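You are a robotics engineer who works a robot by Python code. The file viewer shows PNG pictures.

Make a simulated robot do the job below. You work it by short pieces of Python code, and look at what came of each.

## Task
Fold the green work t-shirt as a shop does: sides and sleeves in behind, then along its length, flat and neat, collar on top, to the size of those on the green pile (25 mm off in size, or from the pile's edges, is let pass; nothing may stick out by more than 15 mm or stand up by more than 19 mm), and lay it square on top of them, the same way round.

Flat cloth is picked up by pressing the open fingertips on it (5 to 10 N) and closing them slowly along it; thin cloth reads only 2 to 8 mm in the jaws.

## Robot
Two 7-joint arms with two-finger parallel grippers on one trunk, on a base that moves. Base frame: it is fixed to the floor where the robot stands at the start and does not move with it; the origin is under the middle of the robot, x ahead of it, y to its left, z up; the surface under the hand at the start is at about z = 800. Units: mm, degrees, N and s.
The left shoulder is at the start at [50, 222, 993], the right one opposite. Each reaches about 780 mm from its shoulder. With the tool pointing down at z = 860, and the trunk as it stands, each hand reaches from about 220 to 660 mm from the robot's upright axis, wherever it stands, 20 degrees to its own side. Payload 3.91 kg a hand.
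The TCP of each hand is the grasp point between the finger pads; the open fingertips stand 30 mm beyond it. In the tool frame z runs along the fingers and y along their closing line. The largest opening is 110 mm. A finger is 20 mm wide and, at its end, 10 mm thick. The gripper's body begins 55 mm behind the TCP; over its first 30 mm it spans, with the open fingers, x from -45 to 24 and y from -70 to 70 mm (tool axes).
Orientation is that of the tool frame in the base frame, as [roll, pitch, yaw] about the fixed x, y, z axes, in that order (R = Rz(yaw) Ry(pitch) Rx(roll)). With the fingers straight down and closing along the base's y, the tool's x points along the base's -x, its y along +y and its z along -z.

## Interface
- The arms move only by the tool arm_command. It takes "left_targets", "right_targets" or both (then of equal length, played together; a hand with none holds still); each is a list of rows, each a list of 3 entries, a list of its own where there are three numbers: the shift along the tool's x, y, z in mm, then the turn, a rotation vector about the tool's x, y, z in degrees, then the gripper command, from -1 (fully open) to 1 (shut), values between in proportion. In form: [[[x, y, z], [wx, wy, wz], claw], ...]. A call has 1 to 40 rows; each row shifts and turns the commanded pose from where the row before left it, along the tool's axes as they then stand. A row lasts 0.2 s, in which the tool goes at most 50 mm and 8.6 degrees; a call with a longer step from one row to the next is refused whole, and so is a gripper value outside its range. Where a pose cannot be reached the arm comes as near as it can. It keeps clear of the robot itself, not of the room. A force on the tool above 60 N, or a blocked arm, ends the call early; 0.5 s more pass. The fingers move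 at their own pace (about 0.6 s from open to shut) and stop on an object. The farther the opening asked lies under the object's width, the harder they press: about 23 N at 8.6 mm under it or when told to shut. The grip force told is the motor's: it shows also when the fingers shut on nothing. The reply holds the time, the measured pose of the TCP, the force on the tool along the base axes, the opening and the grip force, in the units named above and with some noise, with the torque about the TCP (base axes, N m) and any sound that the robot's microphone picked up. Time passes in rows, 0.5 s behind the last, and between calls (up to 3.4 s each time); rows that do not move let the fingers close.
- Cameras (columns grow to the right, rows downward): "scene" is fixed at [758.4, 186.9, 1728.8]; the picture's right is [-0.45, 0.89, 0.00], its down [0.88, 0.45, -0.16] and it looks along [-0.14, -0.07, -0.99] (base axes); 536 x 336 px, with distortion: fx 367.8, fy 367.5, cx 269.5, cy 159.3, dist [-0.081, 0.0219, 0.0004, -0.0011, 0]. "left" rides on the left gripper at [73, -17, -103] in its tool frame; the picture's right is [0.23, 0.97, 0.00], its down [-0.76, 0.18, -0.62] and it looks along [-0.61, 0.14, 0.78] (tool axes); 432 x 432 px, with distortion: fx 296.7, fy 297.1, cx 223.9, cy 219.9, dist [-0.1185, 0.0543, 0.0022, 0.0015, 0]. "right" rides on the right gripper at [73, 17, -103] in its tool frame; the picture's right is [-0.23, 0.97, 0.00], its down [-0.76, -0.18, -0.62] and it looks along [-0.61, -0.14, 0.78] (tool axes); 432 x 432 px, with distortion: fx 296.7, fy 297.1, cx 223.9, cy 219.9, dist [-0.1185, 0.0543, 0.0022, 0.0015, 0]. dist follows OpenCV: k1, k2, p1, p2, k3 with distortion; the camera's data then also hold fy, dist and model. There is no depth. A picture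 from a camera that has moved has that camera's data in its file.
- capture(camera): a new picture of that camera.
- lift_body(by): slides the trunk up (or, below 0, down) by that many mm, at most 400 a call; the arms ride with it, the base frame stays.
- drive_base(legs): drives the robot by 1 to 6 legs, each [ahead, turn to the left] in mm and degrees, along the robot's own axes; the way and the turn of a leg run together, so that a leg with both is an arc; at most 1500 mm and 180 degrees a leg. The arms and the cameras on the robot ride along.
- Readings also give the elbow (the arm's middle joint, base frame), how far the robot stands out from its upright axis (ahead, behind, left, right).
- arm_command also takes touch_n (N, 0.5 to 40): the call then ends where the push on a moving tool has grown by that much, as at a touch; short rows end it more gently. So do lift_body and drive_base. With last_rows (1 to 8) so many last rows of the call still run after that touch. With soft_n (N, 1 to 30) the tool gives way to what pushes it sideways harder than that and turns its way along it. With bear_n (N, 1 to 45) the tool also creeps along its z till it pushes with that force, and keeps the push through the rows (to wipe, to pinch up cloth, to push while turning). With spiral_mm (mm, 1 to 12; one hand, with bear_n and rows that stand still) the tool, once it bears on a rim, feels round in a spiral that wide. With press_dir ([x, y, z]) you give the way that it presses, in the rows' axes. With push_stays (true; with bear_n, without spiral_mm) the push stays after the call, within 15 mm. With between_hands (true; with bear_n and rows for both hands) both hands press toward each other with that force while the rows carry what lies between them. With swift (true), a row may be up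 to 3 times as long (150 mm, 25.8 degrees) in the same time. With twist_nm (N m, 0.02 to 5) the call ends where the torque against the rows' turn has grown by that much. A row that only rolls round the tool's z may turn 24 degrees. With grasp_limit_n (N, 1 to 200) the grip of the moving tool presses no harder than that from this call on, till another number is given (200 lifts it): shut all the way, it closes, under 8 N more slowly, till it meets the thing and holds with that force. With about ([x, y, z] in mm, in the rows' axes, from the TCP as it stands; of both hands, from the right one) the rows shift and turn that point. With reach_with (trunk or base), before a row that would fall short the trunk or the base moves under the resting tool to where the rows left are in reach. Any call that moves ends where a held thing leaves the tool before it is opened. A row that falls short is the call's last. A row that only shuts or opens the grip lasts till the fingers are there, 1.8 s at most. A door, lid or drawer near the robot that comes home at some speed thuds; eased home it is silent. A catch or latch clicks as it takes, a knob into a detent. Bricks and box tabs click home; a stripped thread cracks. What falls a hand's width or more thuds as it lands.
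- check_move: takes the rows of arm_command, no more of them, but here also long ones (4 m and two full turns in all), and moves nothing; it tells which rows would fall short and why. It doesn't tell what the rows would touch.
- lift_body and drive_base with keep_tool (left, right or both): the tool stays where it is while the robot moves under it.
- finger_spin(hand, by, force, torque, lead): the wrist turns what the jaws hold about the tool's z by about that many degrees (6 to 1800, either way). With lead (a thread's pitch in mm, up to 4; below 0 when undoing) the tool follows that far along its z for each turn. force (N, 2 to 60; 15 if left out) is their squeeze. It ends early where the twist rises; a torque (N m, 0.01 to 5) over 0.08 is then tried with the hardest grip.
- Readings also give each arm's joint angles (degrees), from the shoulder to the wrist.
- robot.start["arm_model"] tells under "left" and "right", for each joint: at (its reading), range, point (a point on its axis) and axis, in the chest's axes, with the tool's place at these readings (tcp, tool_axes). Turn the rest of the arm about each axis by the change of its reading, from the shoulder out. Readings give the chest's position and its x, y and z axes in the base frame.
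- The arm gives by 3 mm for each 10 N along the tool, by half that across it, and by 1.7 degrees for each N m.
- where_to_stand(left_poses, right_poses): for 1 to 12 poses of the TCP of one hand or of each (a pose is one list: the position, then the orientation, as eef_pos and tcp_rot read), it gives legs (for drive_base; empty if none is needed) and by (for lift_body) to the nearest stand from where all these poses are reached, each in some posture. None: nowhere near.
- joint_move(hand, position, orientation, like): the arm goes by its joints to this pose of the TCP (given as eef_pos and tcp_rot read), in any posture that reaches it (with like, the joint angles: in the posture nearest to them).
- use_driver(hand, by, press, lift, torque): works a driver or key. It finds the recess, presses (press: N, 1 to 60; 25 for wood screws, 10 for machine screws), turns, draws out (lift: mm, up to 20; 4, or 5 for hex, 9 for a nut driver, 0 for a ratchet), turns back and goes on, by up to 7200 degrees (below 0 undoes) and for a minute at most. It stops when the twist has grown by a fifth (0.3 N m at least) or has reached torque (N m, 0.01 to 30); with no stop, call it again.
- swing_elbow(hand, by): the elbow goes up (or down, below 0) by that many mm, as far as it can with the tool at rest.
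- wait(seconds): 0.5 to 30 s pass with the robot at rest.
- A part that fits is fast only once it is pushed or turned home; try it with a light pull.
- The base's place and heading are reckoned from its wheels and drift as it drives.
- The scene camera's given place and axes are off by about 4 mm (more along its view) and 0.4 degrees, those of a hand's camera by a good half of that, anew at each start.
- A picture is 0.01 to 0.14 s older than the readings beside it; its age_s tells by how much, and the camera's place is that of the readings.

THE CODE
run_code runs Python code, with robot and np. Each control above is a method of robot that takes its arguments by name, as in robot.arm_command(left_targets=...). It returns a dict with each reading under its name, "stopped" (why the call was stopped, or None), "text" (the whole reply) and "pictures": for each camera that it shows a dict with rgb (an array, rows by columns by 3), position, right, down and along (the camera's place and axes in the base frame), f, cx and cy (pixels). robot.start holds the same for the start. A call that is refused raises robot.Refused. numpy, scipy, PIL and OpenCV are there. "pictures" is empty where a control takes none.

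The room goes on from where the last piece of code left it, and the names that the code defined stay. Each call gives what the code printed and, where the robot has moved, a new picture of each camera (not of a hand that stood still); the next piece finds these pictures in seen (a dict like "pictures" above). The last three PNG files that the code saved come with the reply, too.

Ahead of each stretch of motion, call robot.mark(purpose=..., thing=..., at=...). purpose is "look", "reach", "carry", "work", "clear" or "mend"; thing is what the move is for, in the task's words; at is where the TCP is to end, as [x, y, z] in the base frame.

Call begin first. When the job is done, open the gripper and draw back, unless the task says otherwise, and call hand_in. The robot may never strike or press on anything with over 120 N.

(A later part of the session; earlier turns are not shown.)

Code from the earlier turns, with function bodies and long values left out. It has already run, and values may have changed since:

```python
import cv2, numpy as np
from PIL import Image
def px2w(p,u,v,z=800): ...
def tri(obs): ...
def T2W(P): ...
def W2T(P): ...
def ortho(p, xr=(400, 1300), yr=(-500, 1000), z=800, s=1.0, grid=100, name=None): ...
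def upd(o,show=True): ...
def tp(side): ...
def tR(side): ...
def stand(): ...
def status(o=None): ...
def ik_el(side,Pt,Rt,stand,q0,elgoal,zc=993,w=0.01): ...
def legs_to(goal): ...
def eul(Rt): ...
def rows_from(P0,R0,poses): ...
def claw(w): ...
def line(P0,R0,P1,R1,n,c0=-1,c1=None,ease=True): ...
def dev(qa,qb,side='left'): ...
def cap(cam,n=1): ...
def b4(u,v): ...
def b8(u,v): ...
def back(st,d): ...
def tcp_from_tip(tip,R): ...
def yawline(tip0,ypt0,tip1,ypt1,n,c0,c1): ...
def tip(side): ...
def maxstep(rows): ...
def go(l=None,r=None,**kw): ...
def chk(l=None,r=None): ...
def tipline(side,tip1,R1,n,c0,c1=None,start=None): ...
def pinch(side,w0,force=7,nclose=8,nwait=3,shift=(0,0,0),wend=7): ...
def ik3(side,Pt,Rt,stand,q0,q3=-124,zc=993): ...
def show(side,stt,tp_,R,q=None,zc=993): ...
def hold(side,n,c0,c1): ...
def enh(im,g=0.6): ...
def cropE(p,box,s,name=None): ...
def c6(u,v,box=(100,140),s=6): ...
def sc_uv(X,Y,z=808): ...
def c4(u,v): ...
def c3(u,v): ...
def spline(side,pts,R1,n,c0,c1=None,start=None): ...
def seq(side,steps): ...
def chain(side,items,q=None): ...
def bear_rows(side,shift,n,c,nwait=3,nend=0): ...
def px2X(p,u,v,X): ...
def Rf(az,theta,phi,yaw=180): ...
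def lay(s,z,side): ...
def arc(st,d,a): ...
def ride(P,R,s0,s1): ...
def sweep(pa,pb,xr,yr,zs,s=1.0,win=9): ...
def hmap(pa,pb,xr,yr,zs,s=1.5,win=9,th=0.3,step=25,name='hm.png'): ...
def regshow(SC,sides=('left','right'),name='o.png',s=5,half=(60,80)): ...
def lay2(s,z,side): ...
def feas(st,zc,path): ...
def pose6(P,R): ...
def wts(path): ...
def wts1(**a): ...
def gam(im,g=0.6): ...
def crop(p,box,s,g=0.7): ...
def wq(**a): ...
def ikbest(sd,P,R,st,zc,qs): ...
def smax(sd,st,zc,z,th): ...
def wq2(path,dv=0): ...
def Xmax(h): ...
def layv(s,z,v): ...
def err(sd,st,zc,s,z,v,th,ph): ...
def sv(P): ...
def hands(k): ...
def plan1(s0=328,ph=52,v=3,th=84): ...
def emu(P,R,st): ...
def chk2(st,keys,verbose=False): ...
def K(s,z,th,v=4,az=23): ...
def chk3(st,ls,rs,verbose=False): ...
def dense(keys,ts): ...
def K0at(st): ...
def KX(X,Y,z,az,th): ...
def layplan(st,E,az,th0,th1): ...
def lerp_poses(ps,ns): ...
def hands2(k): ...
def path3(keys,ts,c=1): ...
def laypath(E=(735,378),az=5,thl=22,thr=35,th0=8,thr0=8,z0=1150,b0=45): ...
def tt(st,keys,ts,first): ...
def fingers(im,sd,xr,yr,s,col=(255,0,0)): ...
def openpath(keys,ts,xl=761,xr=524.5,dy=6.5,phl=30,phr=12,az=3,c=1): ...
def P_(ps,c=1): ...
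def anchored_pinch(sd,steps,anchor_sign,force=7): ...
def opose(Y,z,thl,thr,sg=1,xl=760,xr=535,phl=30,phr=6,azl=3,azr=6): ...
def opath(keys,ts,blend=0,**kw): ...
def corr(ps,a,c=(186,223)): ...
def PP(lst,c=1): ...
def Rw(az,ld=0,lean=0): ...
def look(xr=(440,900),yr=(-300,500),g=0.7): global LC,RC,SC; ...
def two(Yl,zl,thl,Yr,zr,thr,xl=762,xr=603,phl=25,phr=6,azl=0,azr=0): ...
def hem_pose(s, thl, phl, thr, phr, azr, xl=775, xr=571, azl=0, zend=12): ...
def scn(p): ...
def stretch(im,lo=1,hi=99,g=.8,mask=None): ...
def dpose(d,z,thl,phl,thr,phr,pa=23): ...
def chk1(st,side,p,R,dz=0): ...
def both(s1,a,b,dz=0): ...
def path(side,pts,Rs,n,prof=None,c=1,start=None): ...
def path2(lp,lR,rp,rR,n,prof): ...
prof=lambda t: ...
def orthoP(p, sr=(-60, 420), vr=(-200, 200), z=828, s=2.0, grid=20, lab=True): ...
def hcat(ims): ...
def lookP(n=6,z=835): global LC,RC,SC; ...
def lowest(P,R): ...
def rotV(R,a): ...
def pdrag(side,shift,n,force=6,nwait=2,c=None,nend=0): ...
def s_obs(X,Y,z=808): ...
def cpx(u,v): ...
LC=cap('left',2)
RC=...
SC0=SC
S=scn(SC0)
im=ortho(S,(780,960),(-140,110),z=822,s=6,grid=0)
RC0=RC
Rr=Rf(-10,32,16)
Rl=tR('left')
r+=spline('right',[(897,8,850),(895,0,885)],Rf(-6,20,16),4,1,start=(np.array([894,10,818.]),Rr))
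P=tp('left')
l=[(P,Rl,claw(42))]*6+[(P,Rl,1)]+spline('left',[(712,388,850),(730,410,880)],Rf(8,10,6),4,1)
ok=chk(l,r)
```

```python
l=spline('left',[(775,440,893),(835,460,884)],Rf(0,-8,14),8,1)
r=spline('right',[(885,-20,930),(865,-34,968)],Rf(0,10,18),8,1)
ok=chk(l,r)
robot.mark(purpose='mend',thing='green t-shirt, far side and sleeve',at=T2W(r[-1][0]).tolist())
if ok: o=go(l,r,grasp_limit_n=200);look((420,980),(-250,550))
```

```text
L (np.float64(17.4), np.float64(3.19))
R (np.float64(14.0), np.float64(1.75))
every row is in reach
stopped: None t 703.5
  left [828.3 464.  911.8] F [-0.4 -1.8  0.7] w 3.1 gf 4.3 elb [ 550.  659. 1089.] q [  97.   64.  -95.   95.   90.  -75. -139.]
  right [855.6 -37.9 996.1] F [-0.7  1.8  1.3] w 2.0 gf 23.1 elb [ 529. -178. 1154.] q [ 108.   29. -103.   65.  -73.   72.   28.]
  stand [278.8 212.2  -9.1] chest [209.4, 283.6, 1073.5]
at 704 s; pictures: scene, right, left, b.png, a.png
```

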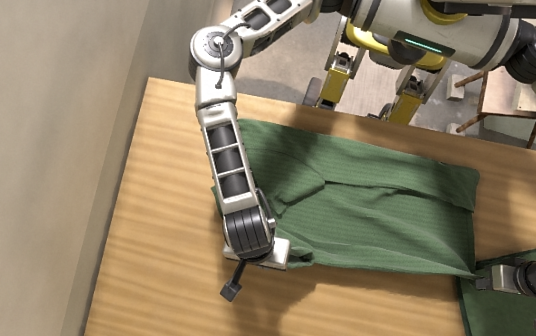

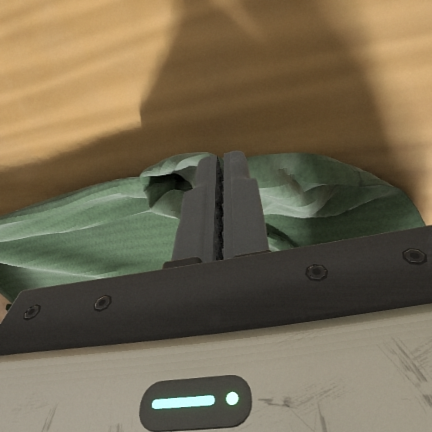

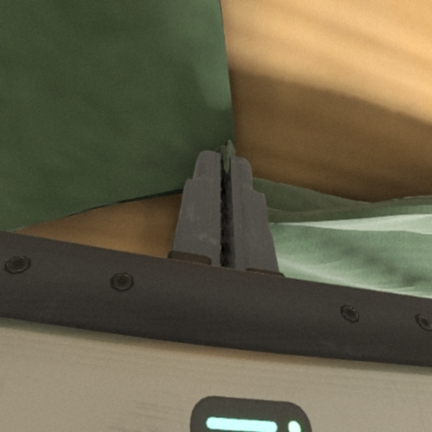

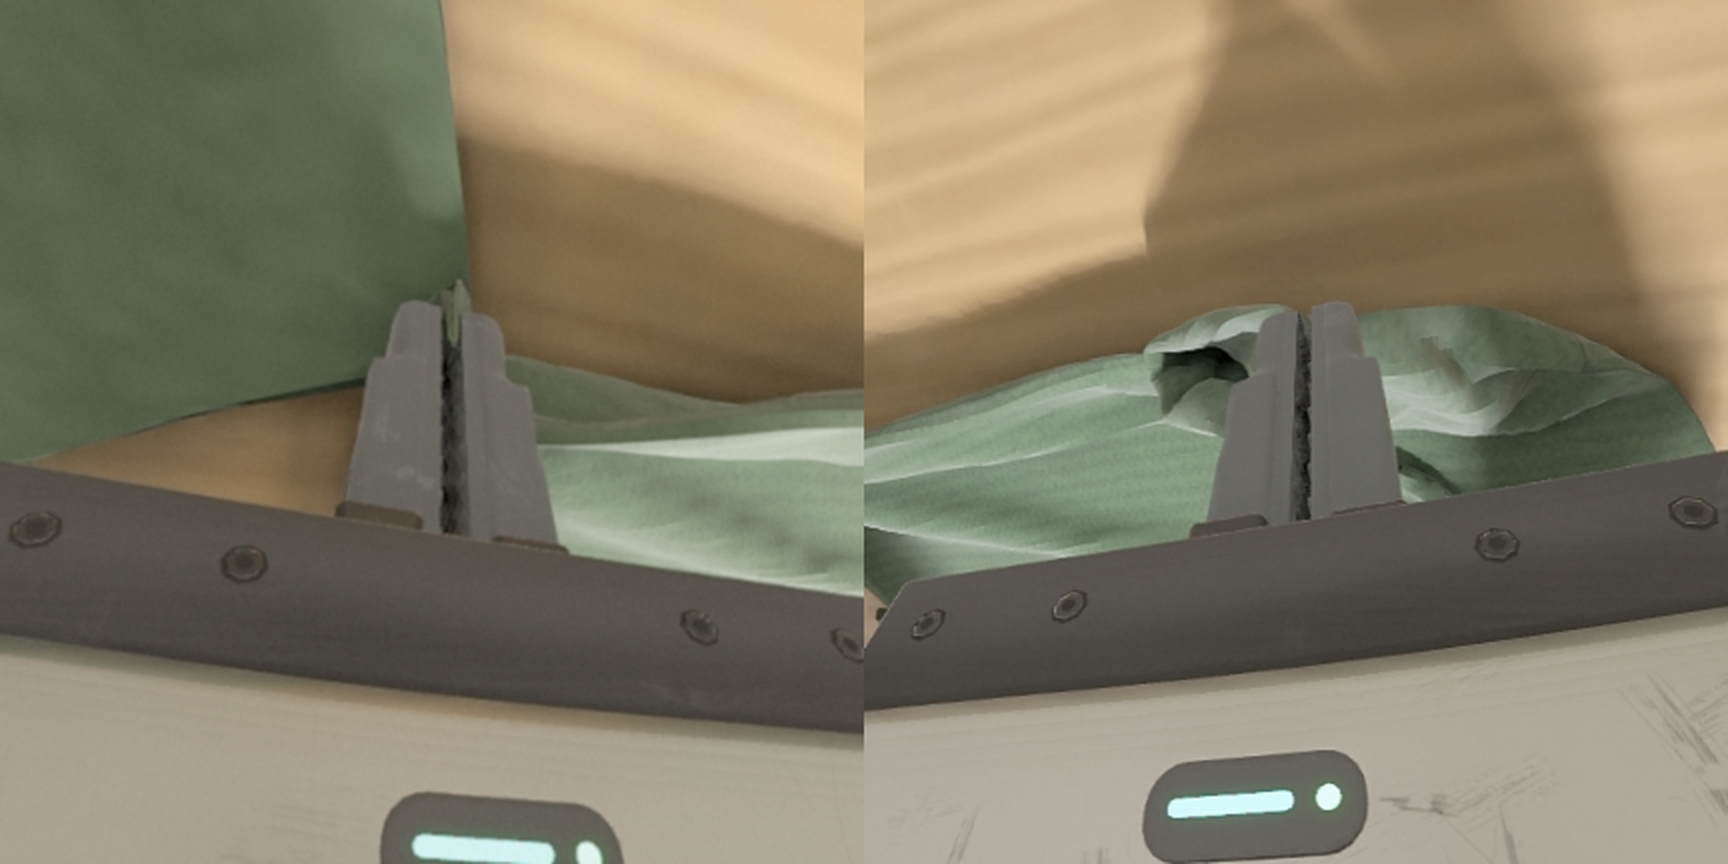

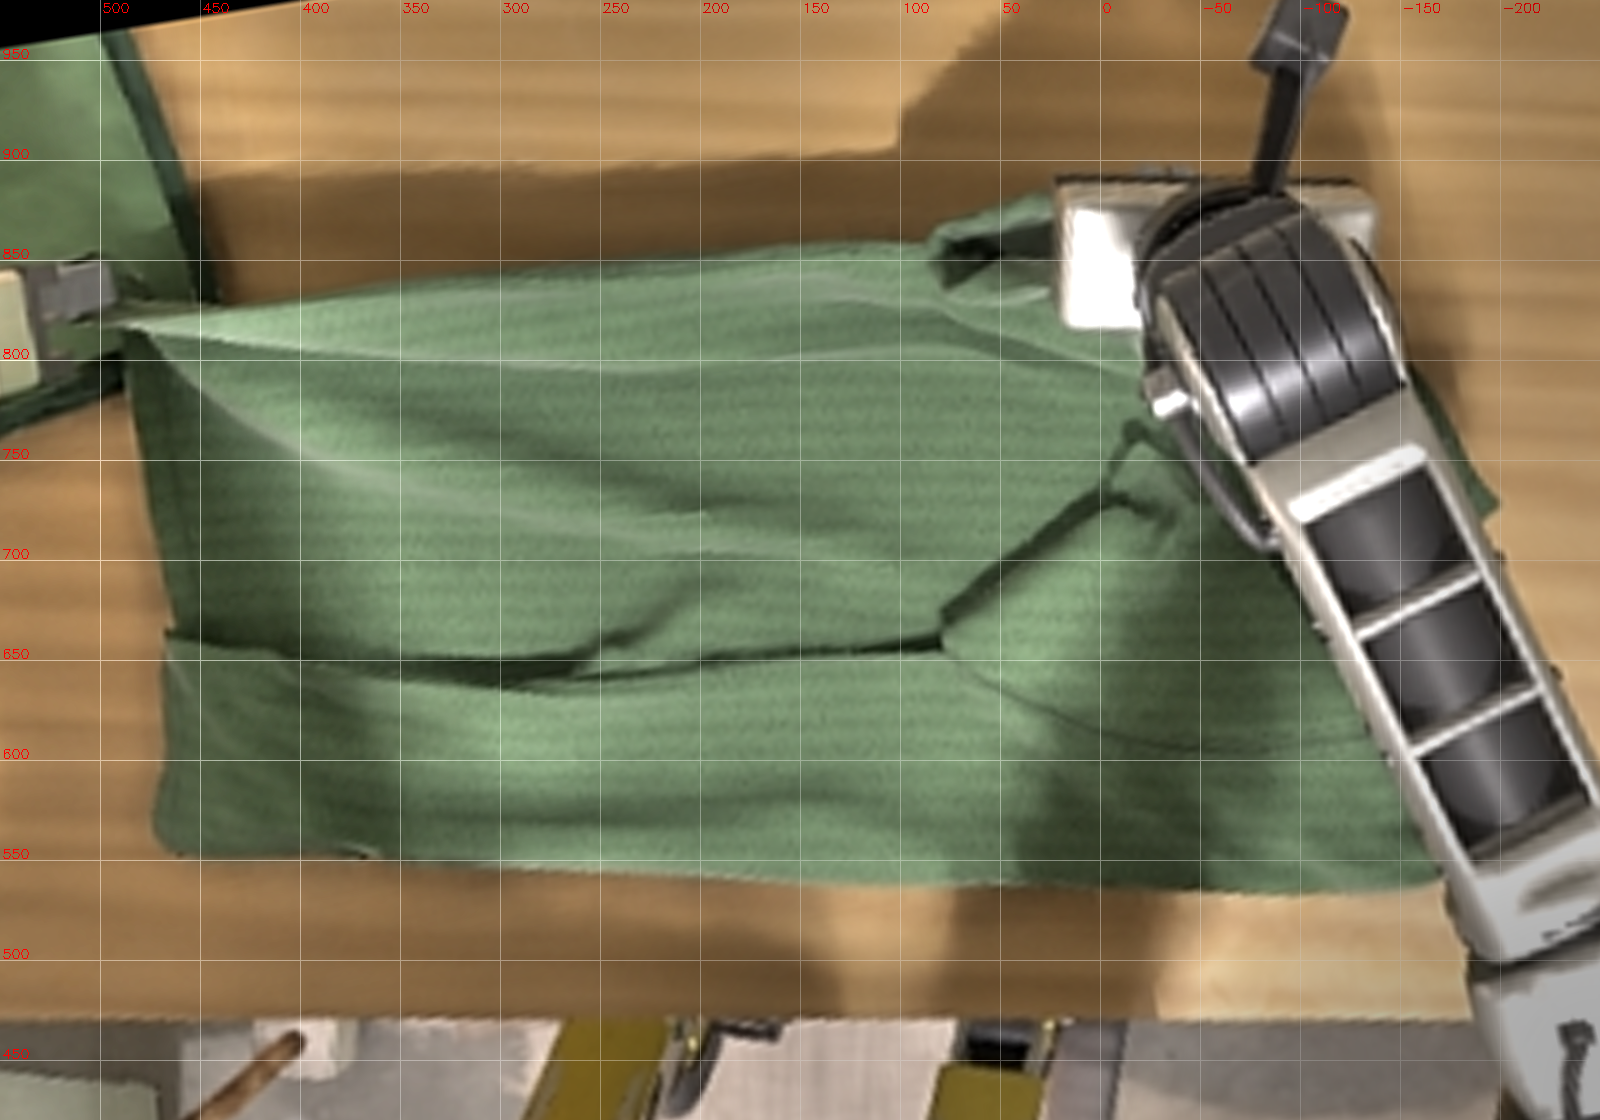

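```python
l=seq('left',[((852,464,876),Rf(0,-8,14),3,0)])
r=seq('right',[((858,-42,1000),Rf(0,6,10),3,0)])
ok=chk(l,r)
robot.mark(purpose='mend',thing='green t-shirt, far side and sleeve',at=T2W(r[-1][0]).tolist())
if ok: o=go(l,r);look((420,1000),(-250,550))
```

```text
L (np.float64(6.1), np.float64(0.14))
R (np.float64(11.5), np.float64(3.02))
every row is in reach
stopped: None t 705.2
  left [844.2 467.6 905.2] F [ 2.1 -1.7  1.1] w 3.1 gf 3.5 elb [ 558.  652. 1087.] q [  96.   62.  -95.   91.   90.  -74. -141.]
  right [ 852.2  -45.4 1029.5] F [-0.9  1.4  0.1] w 2.0 gf 22.5 elb [ 545. -144. 1170.] q [ 111.   21. -103.   51.  -70.   86.   20.]
  stand [278.8 212.2  -9.1] chest [209.3, 283.4, 1073.5]
at 706 s; pictures: scene, right, left, b.png, a.png
```

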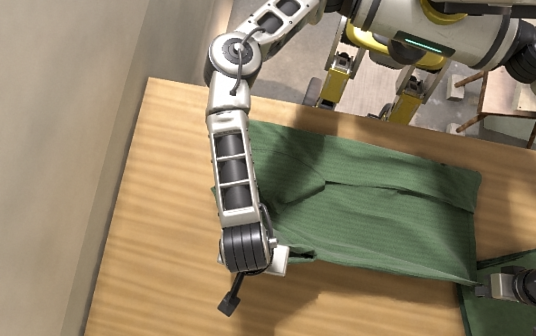

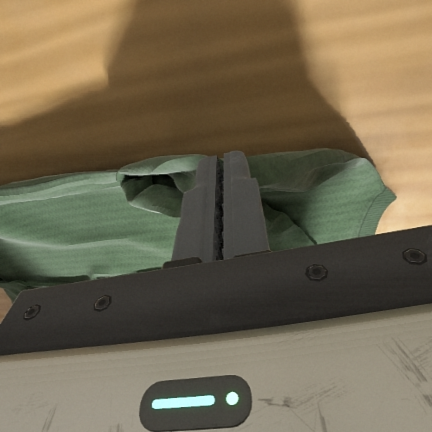

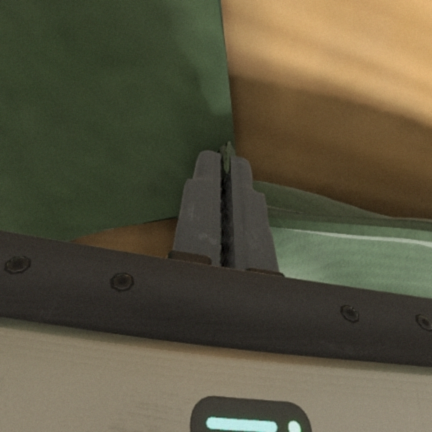

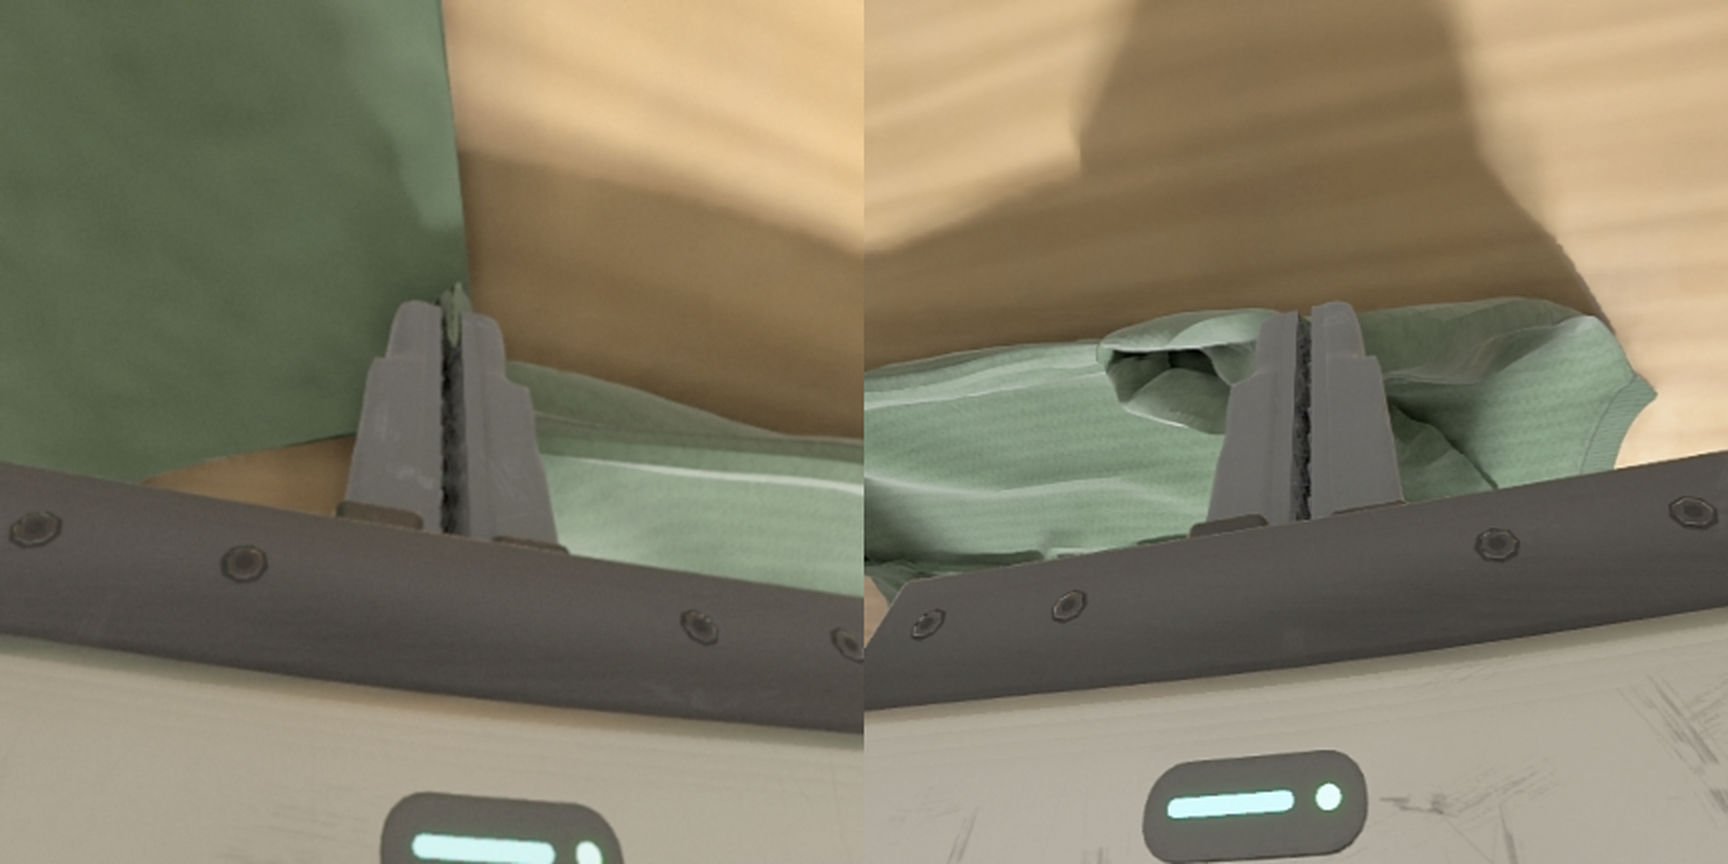

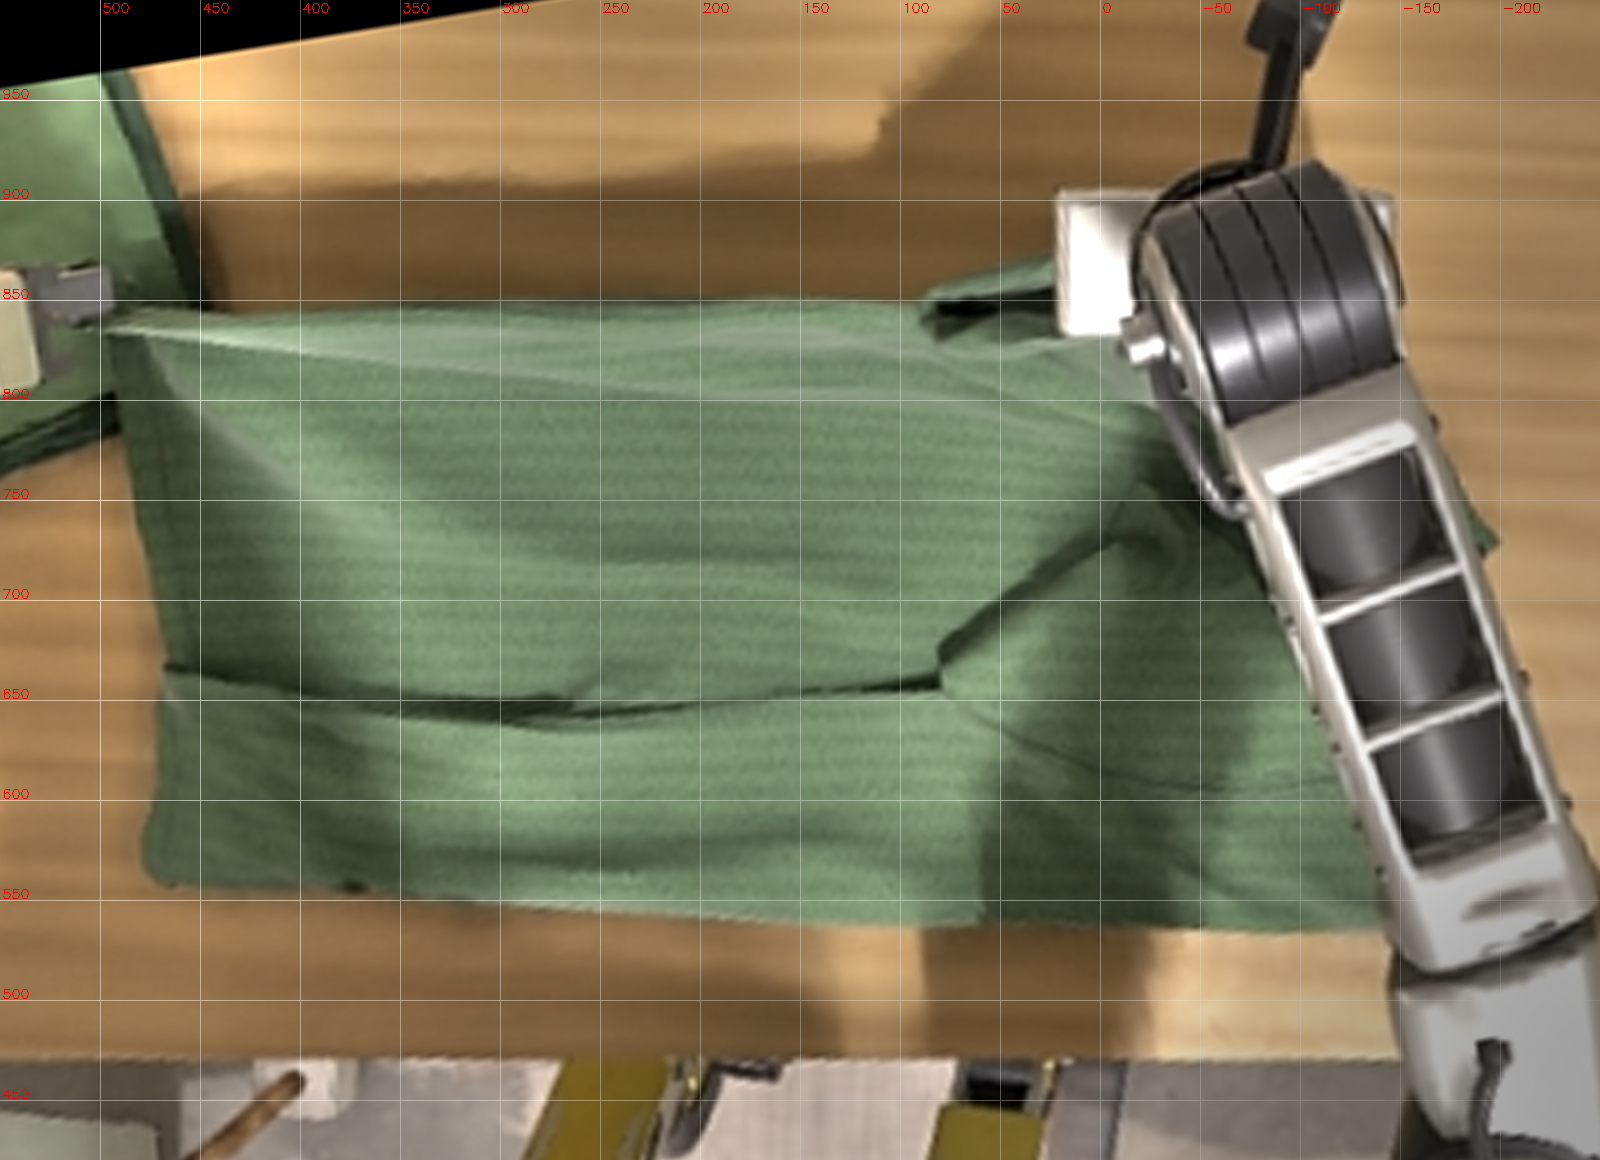

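```python
l=spline('left',[(803,463,890),(752,462,858),(714,461,820)],Rf(0,-14,0),10,1)
l+=[l[-1]]*6
r=spline('right',[(798,-42,1002),(732,-42,944),(668,-42,876),(618,-42,826)],Rf(-12,4,-6),16,1)
ok=chk(l,r)
robot.mark(purpose='mend',thing='green t-shirt, far side and sleeve',at=T2W(r[-1][0]).tolist())
if ok: o=go(l,r);look((440,900),(-250,550))
```

```text
L (np.float64(20.1), np.float64(1.8))
R (np.float64(24.2), np.float64(1.46))
every row is in reach
stopped: None t 709.7
  left [714.7 468.1 848.6] F [ 3.  -0.2  0.8] w 3.1 gf 3.2 elb [ 492.  695. 1071.] q [  91.   78.  -99.  112.   98.  -73. -139.]
  right [620.8 -44.  856.5] F [-0.3  1.   1.7] w 2.0 gf 22.9 elb [ 448. -264. 1125.] q [ 108.   52. -117.  115.  -78.   73.   60.]
  stand [278.8 212.2  -9.1] chest [209.4, 283.6, 1073.2]
at 710 s; pictures: scene, right, left, b.png, a.png
```

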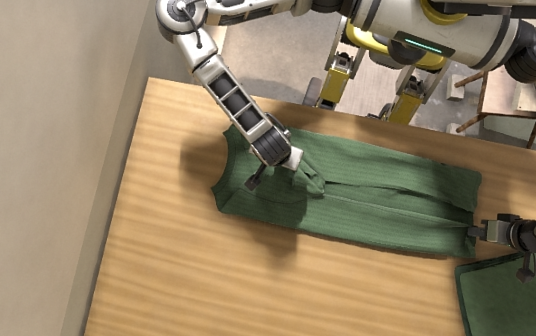

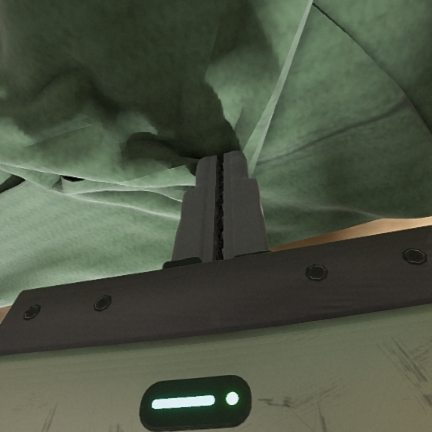

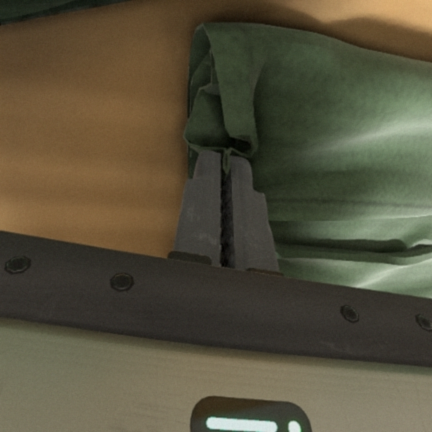

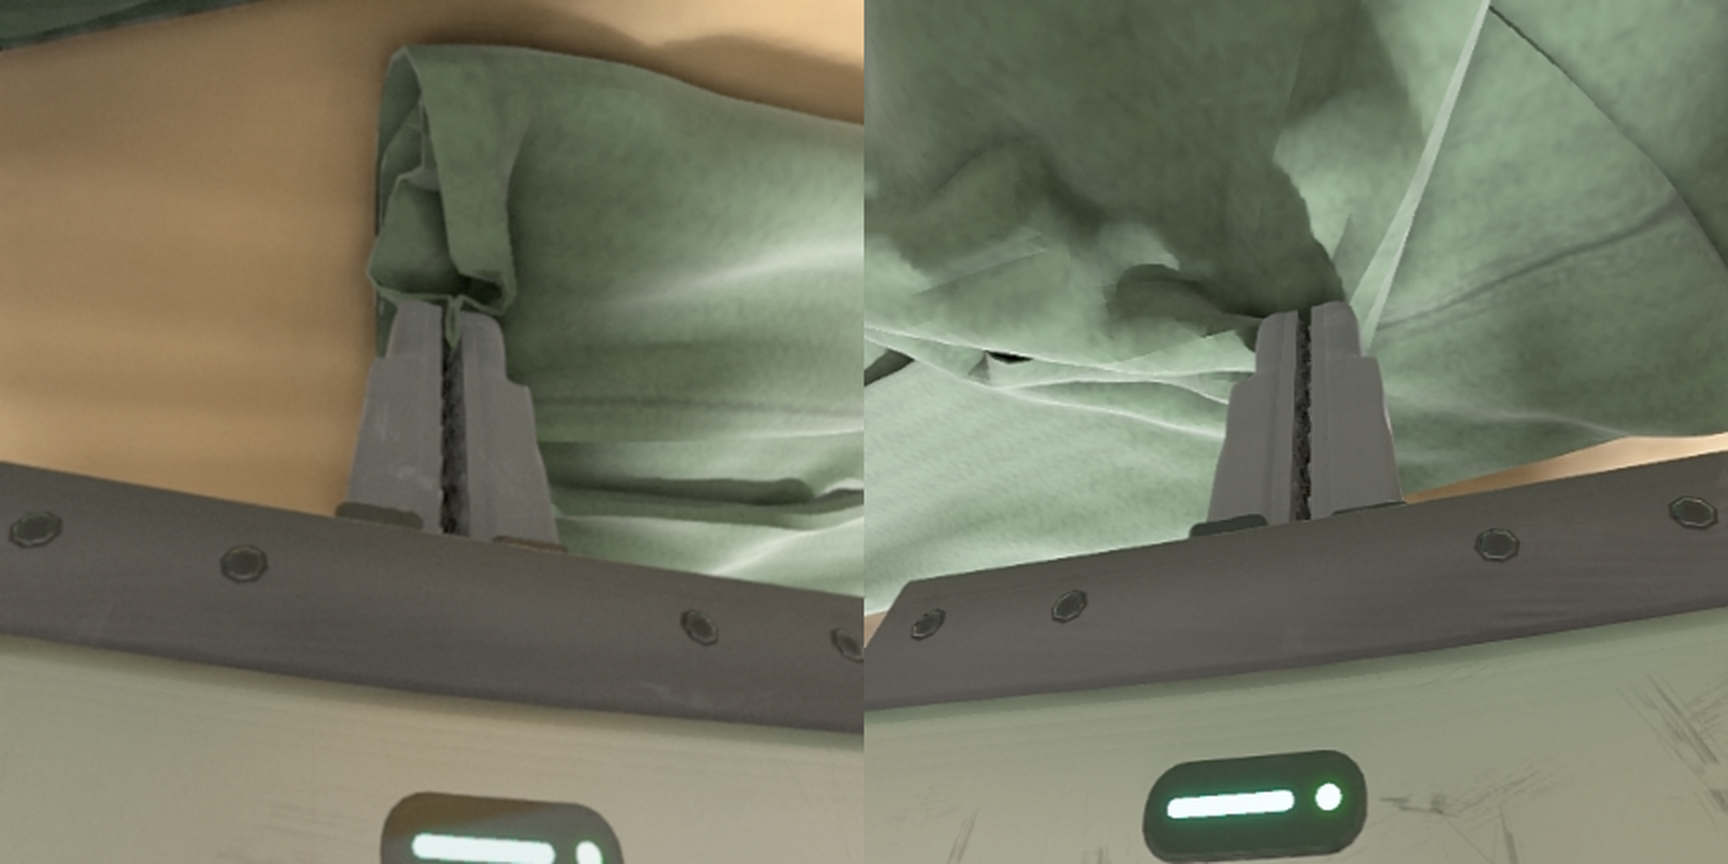

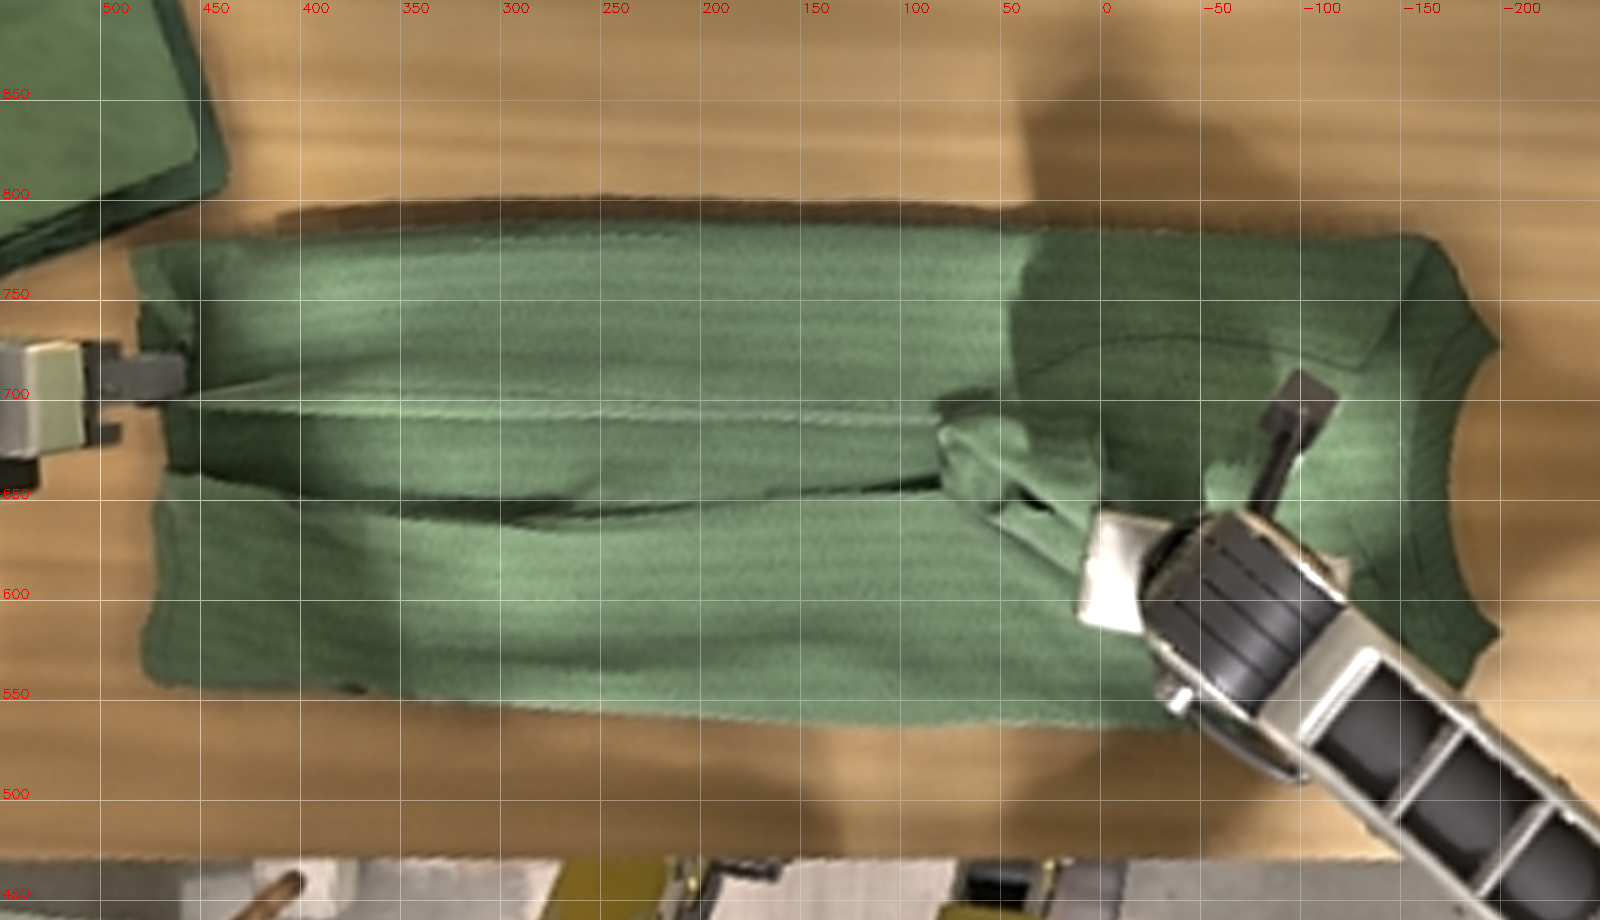

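```python
l=spline('left',[(745,462,848),(762,462,852),(745,462,836),(728,462,818)],Rf(0,-14,0),9,1)
r=spline('right',[(660,-44,875),(690,-44,892),(660,-44,858),(637,-44,824)],Rf(-12,4,-6),9,1)
ok=chk(l,r)
robot.mark(purpose='mend',thing='green t-shirt, far side and sleeve',at=T2W(r[-1][0]).tolist())
if ok: o=go(l,r);look((440,900),(-250,550))
```

```text
L (np.float64(17.2), np.float64(0.07))
R (np.float64(30.7), np.float64(0.04))
every row is in reach
stopped: None t 711.9
  left [727.3 469.3 846.8] F [ 2.2 -1.7 -0.4] w 3.1 gf 4.0 elb [ 501.  691. 1069.] q [  89.   76.  -97.  108.   98.  -73. -140.]
  right [639.3 -46.4 853.7] F [-1.8 -1.1  1.6] w 2.0 gf 23.2 elb [ 457. -258. 1123.] q [ 106.   50. -117.  111.  -77.   73.   58.]
  stand [278.8 212.2  -9.1] chest [209.3, 283.6, 1073.2]
at 712 s; pictures: scene, right, left, b.png, a.png
```

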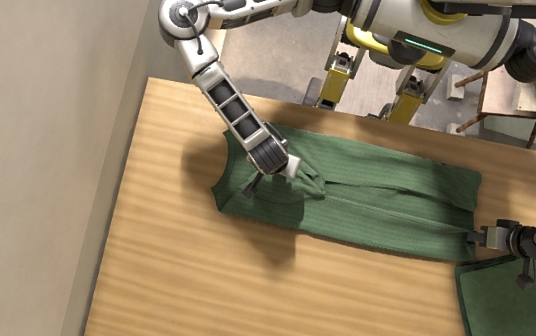

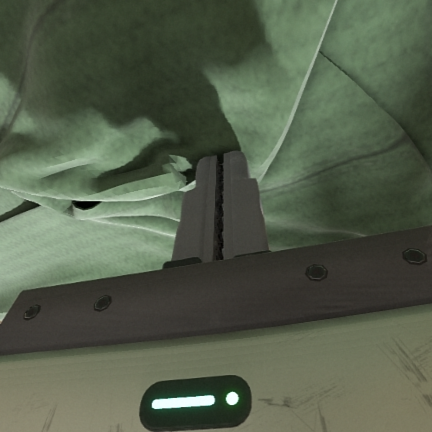

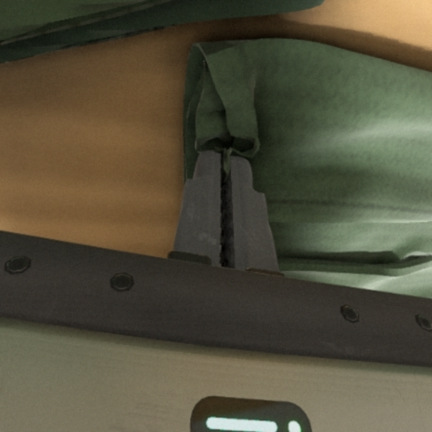

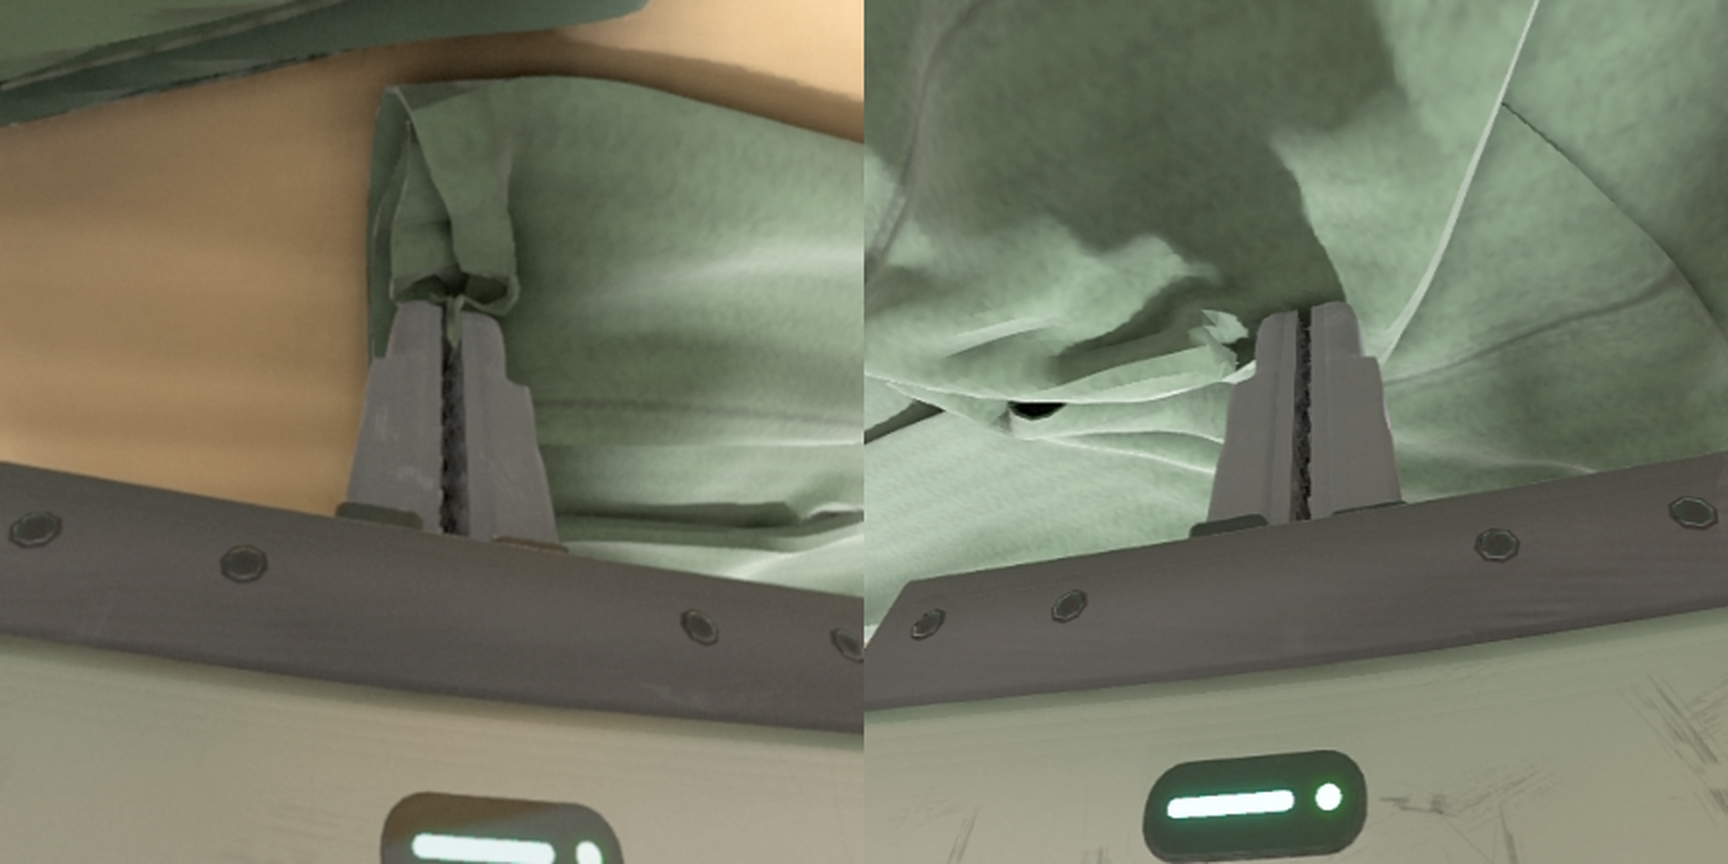

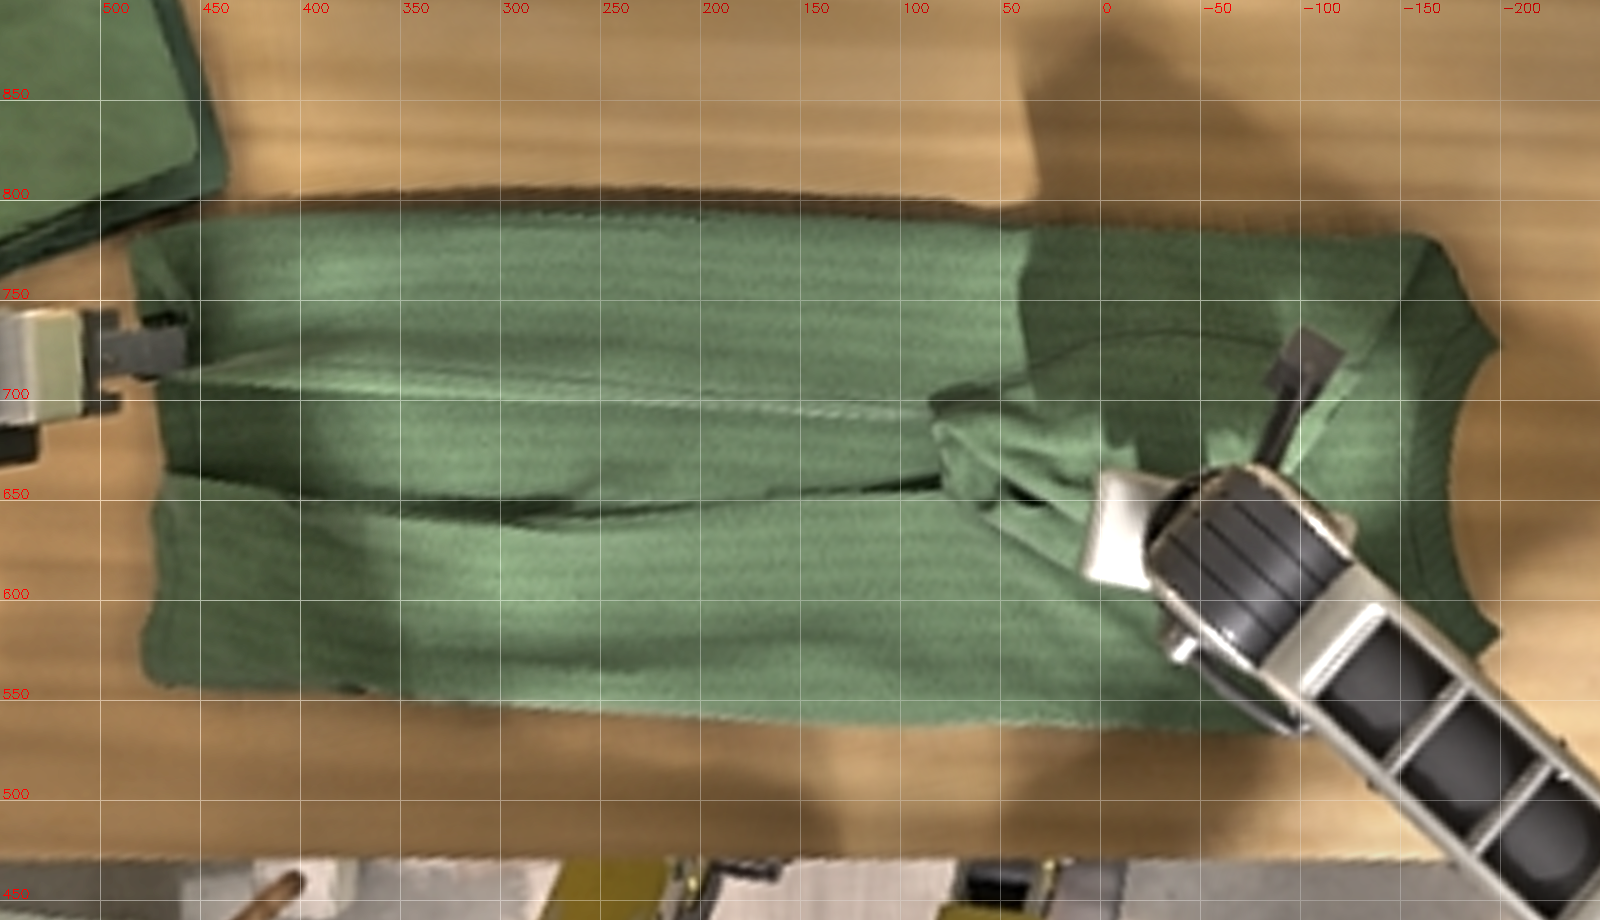

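```python
Rl=Rf(0,-14,0);Rr=Rf(-12,4,-6)
l=seq('left',[((718,474,813),Rl,3,0),((718,474,813),Rl,2,22),((718,486,856),Rf(0,-12,0),2,30),((745,490,880),Rf(0,-8,4),4,40)])
r=seq('right',[((613,-46,819),Rr,3,0),((613,-46,819),Rr,2,22),((608,-48,862),Rr,2,30),((600,10,915),Rf(-8,14,-12),4,40)])
ok=chk(l,r)
robot.mark(purpose='mend',thing='green t-shirt, far side and sleeve',at=T2W(r[-1][0]).tolist())
if ok: o=go(l,r,grasp_limit_n=200);look((440,900),(-250,550))
```

```text
L (np.float64(22.3), np.float64(1.41))
R (np.float64(21.7), np.float64(3.16))
every row is in reach
stopped: None t 719.7
  left [743.1 494.3 909.5] F [-0.4  0.5 -0.6] w 40.2 gf 0.0 elb [ 499.  691. 1085.] q [  98.   76.  -95.  107.   97.  -84. -139.]
  right [605.7   2.7 943. ] F [-0.4 -0.4  0.6] w 41.0 gf 0.1 elb [ 447. -259. 1148.] q [ 114.   51. -108.  115.  -59.   79.   56.]
  stand [278.8 212.2  -9.1] chest [209.3, 283.6, 1073.4]
at 720 s; pictures: scene, right, left, b.png, a.png
```

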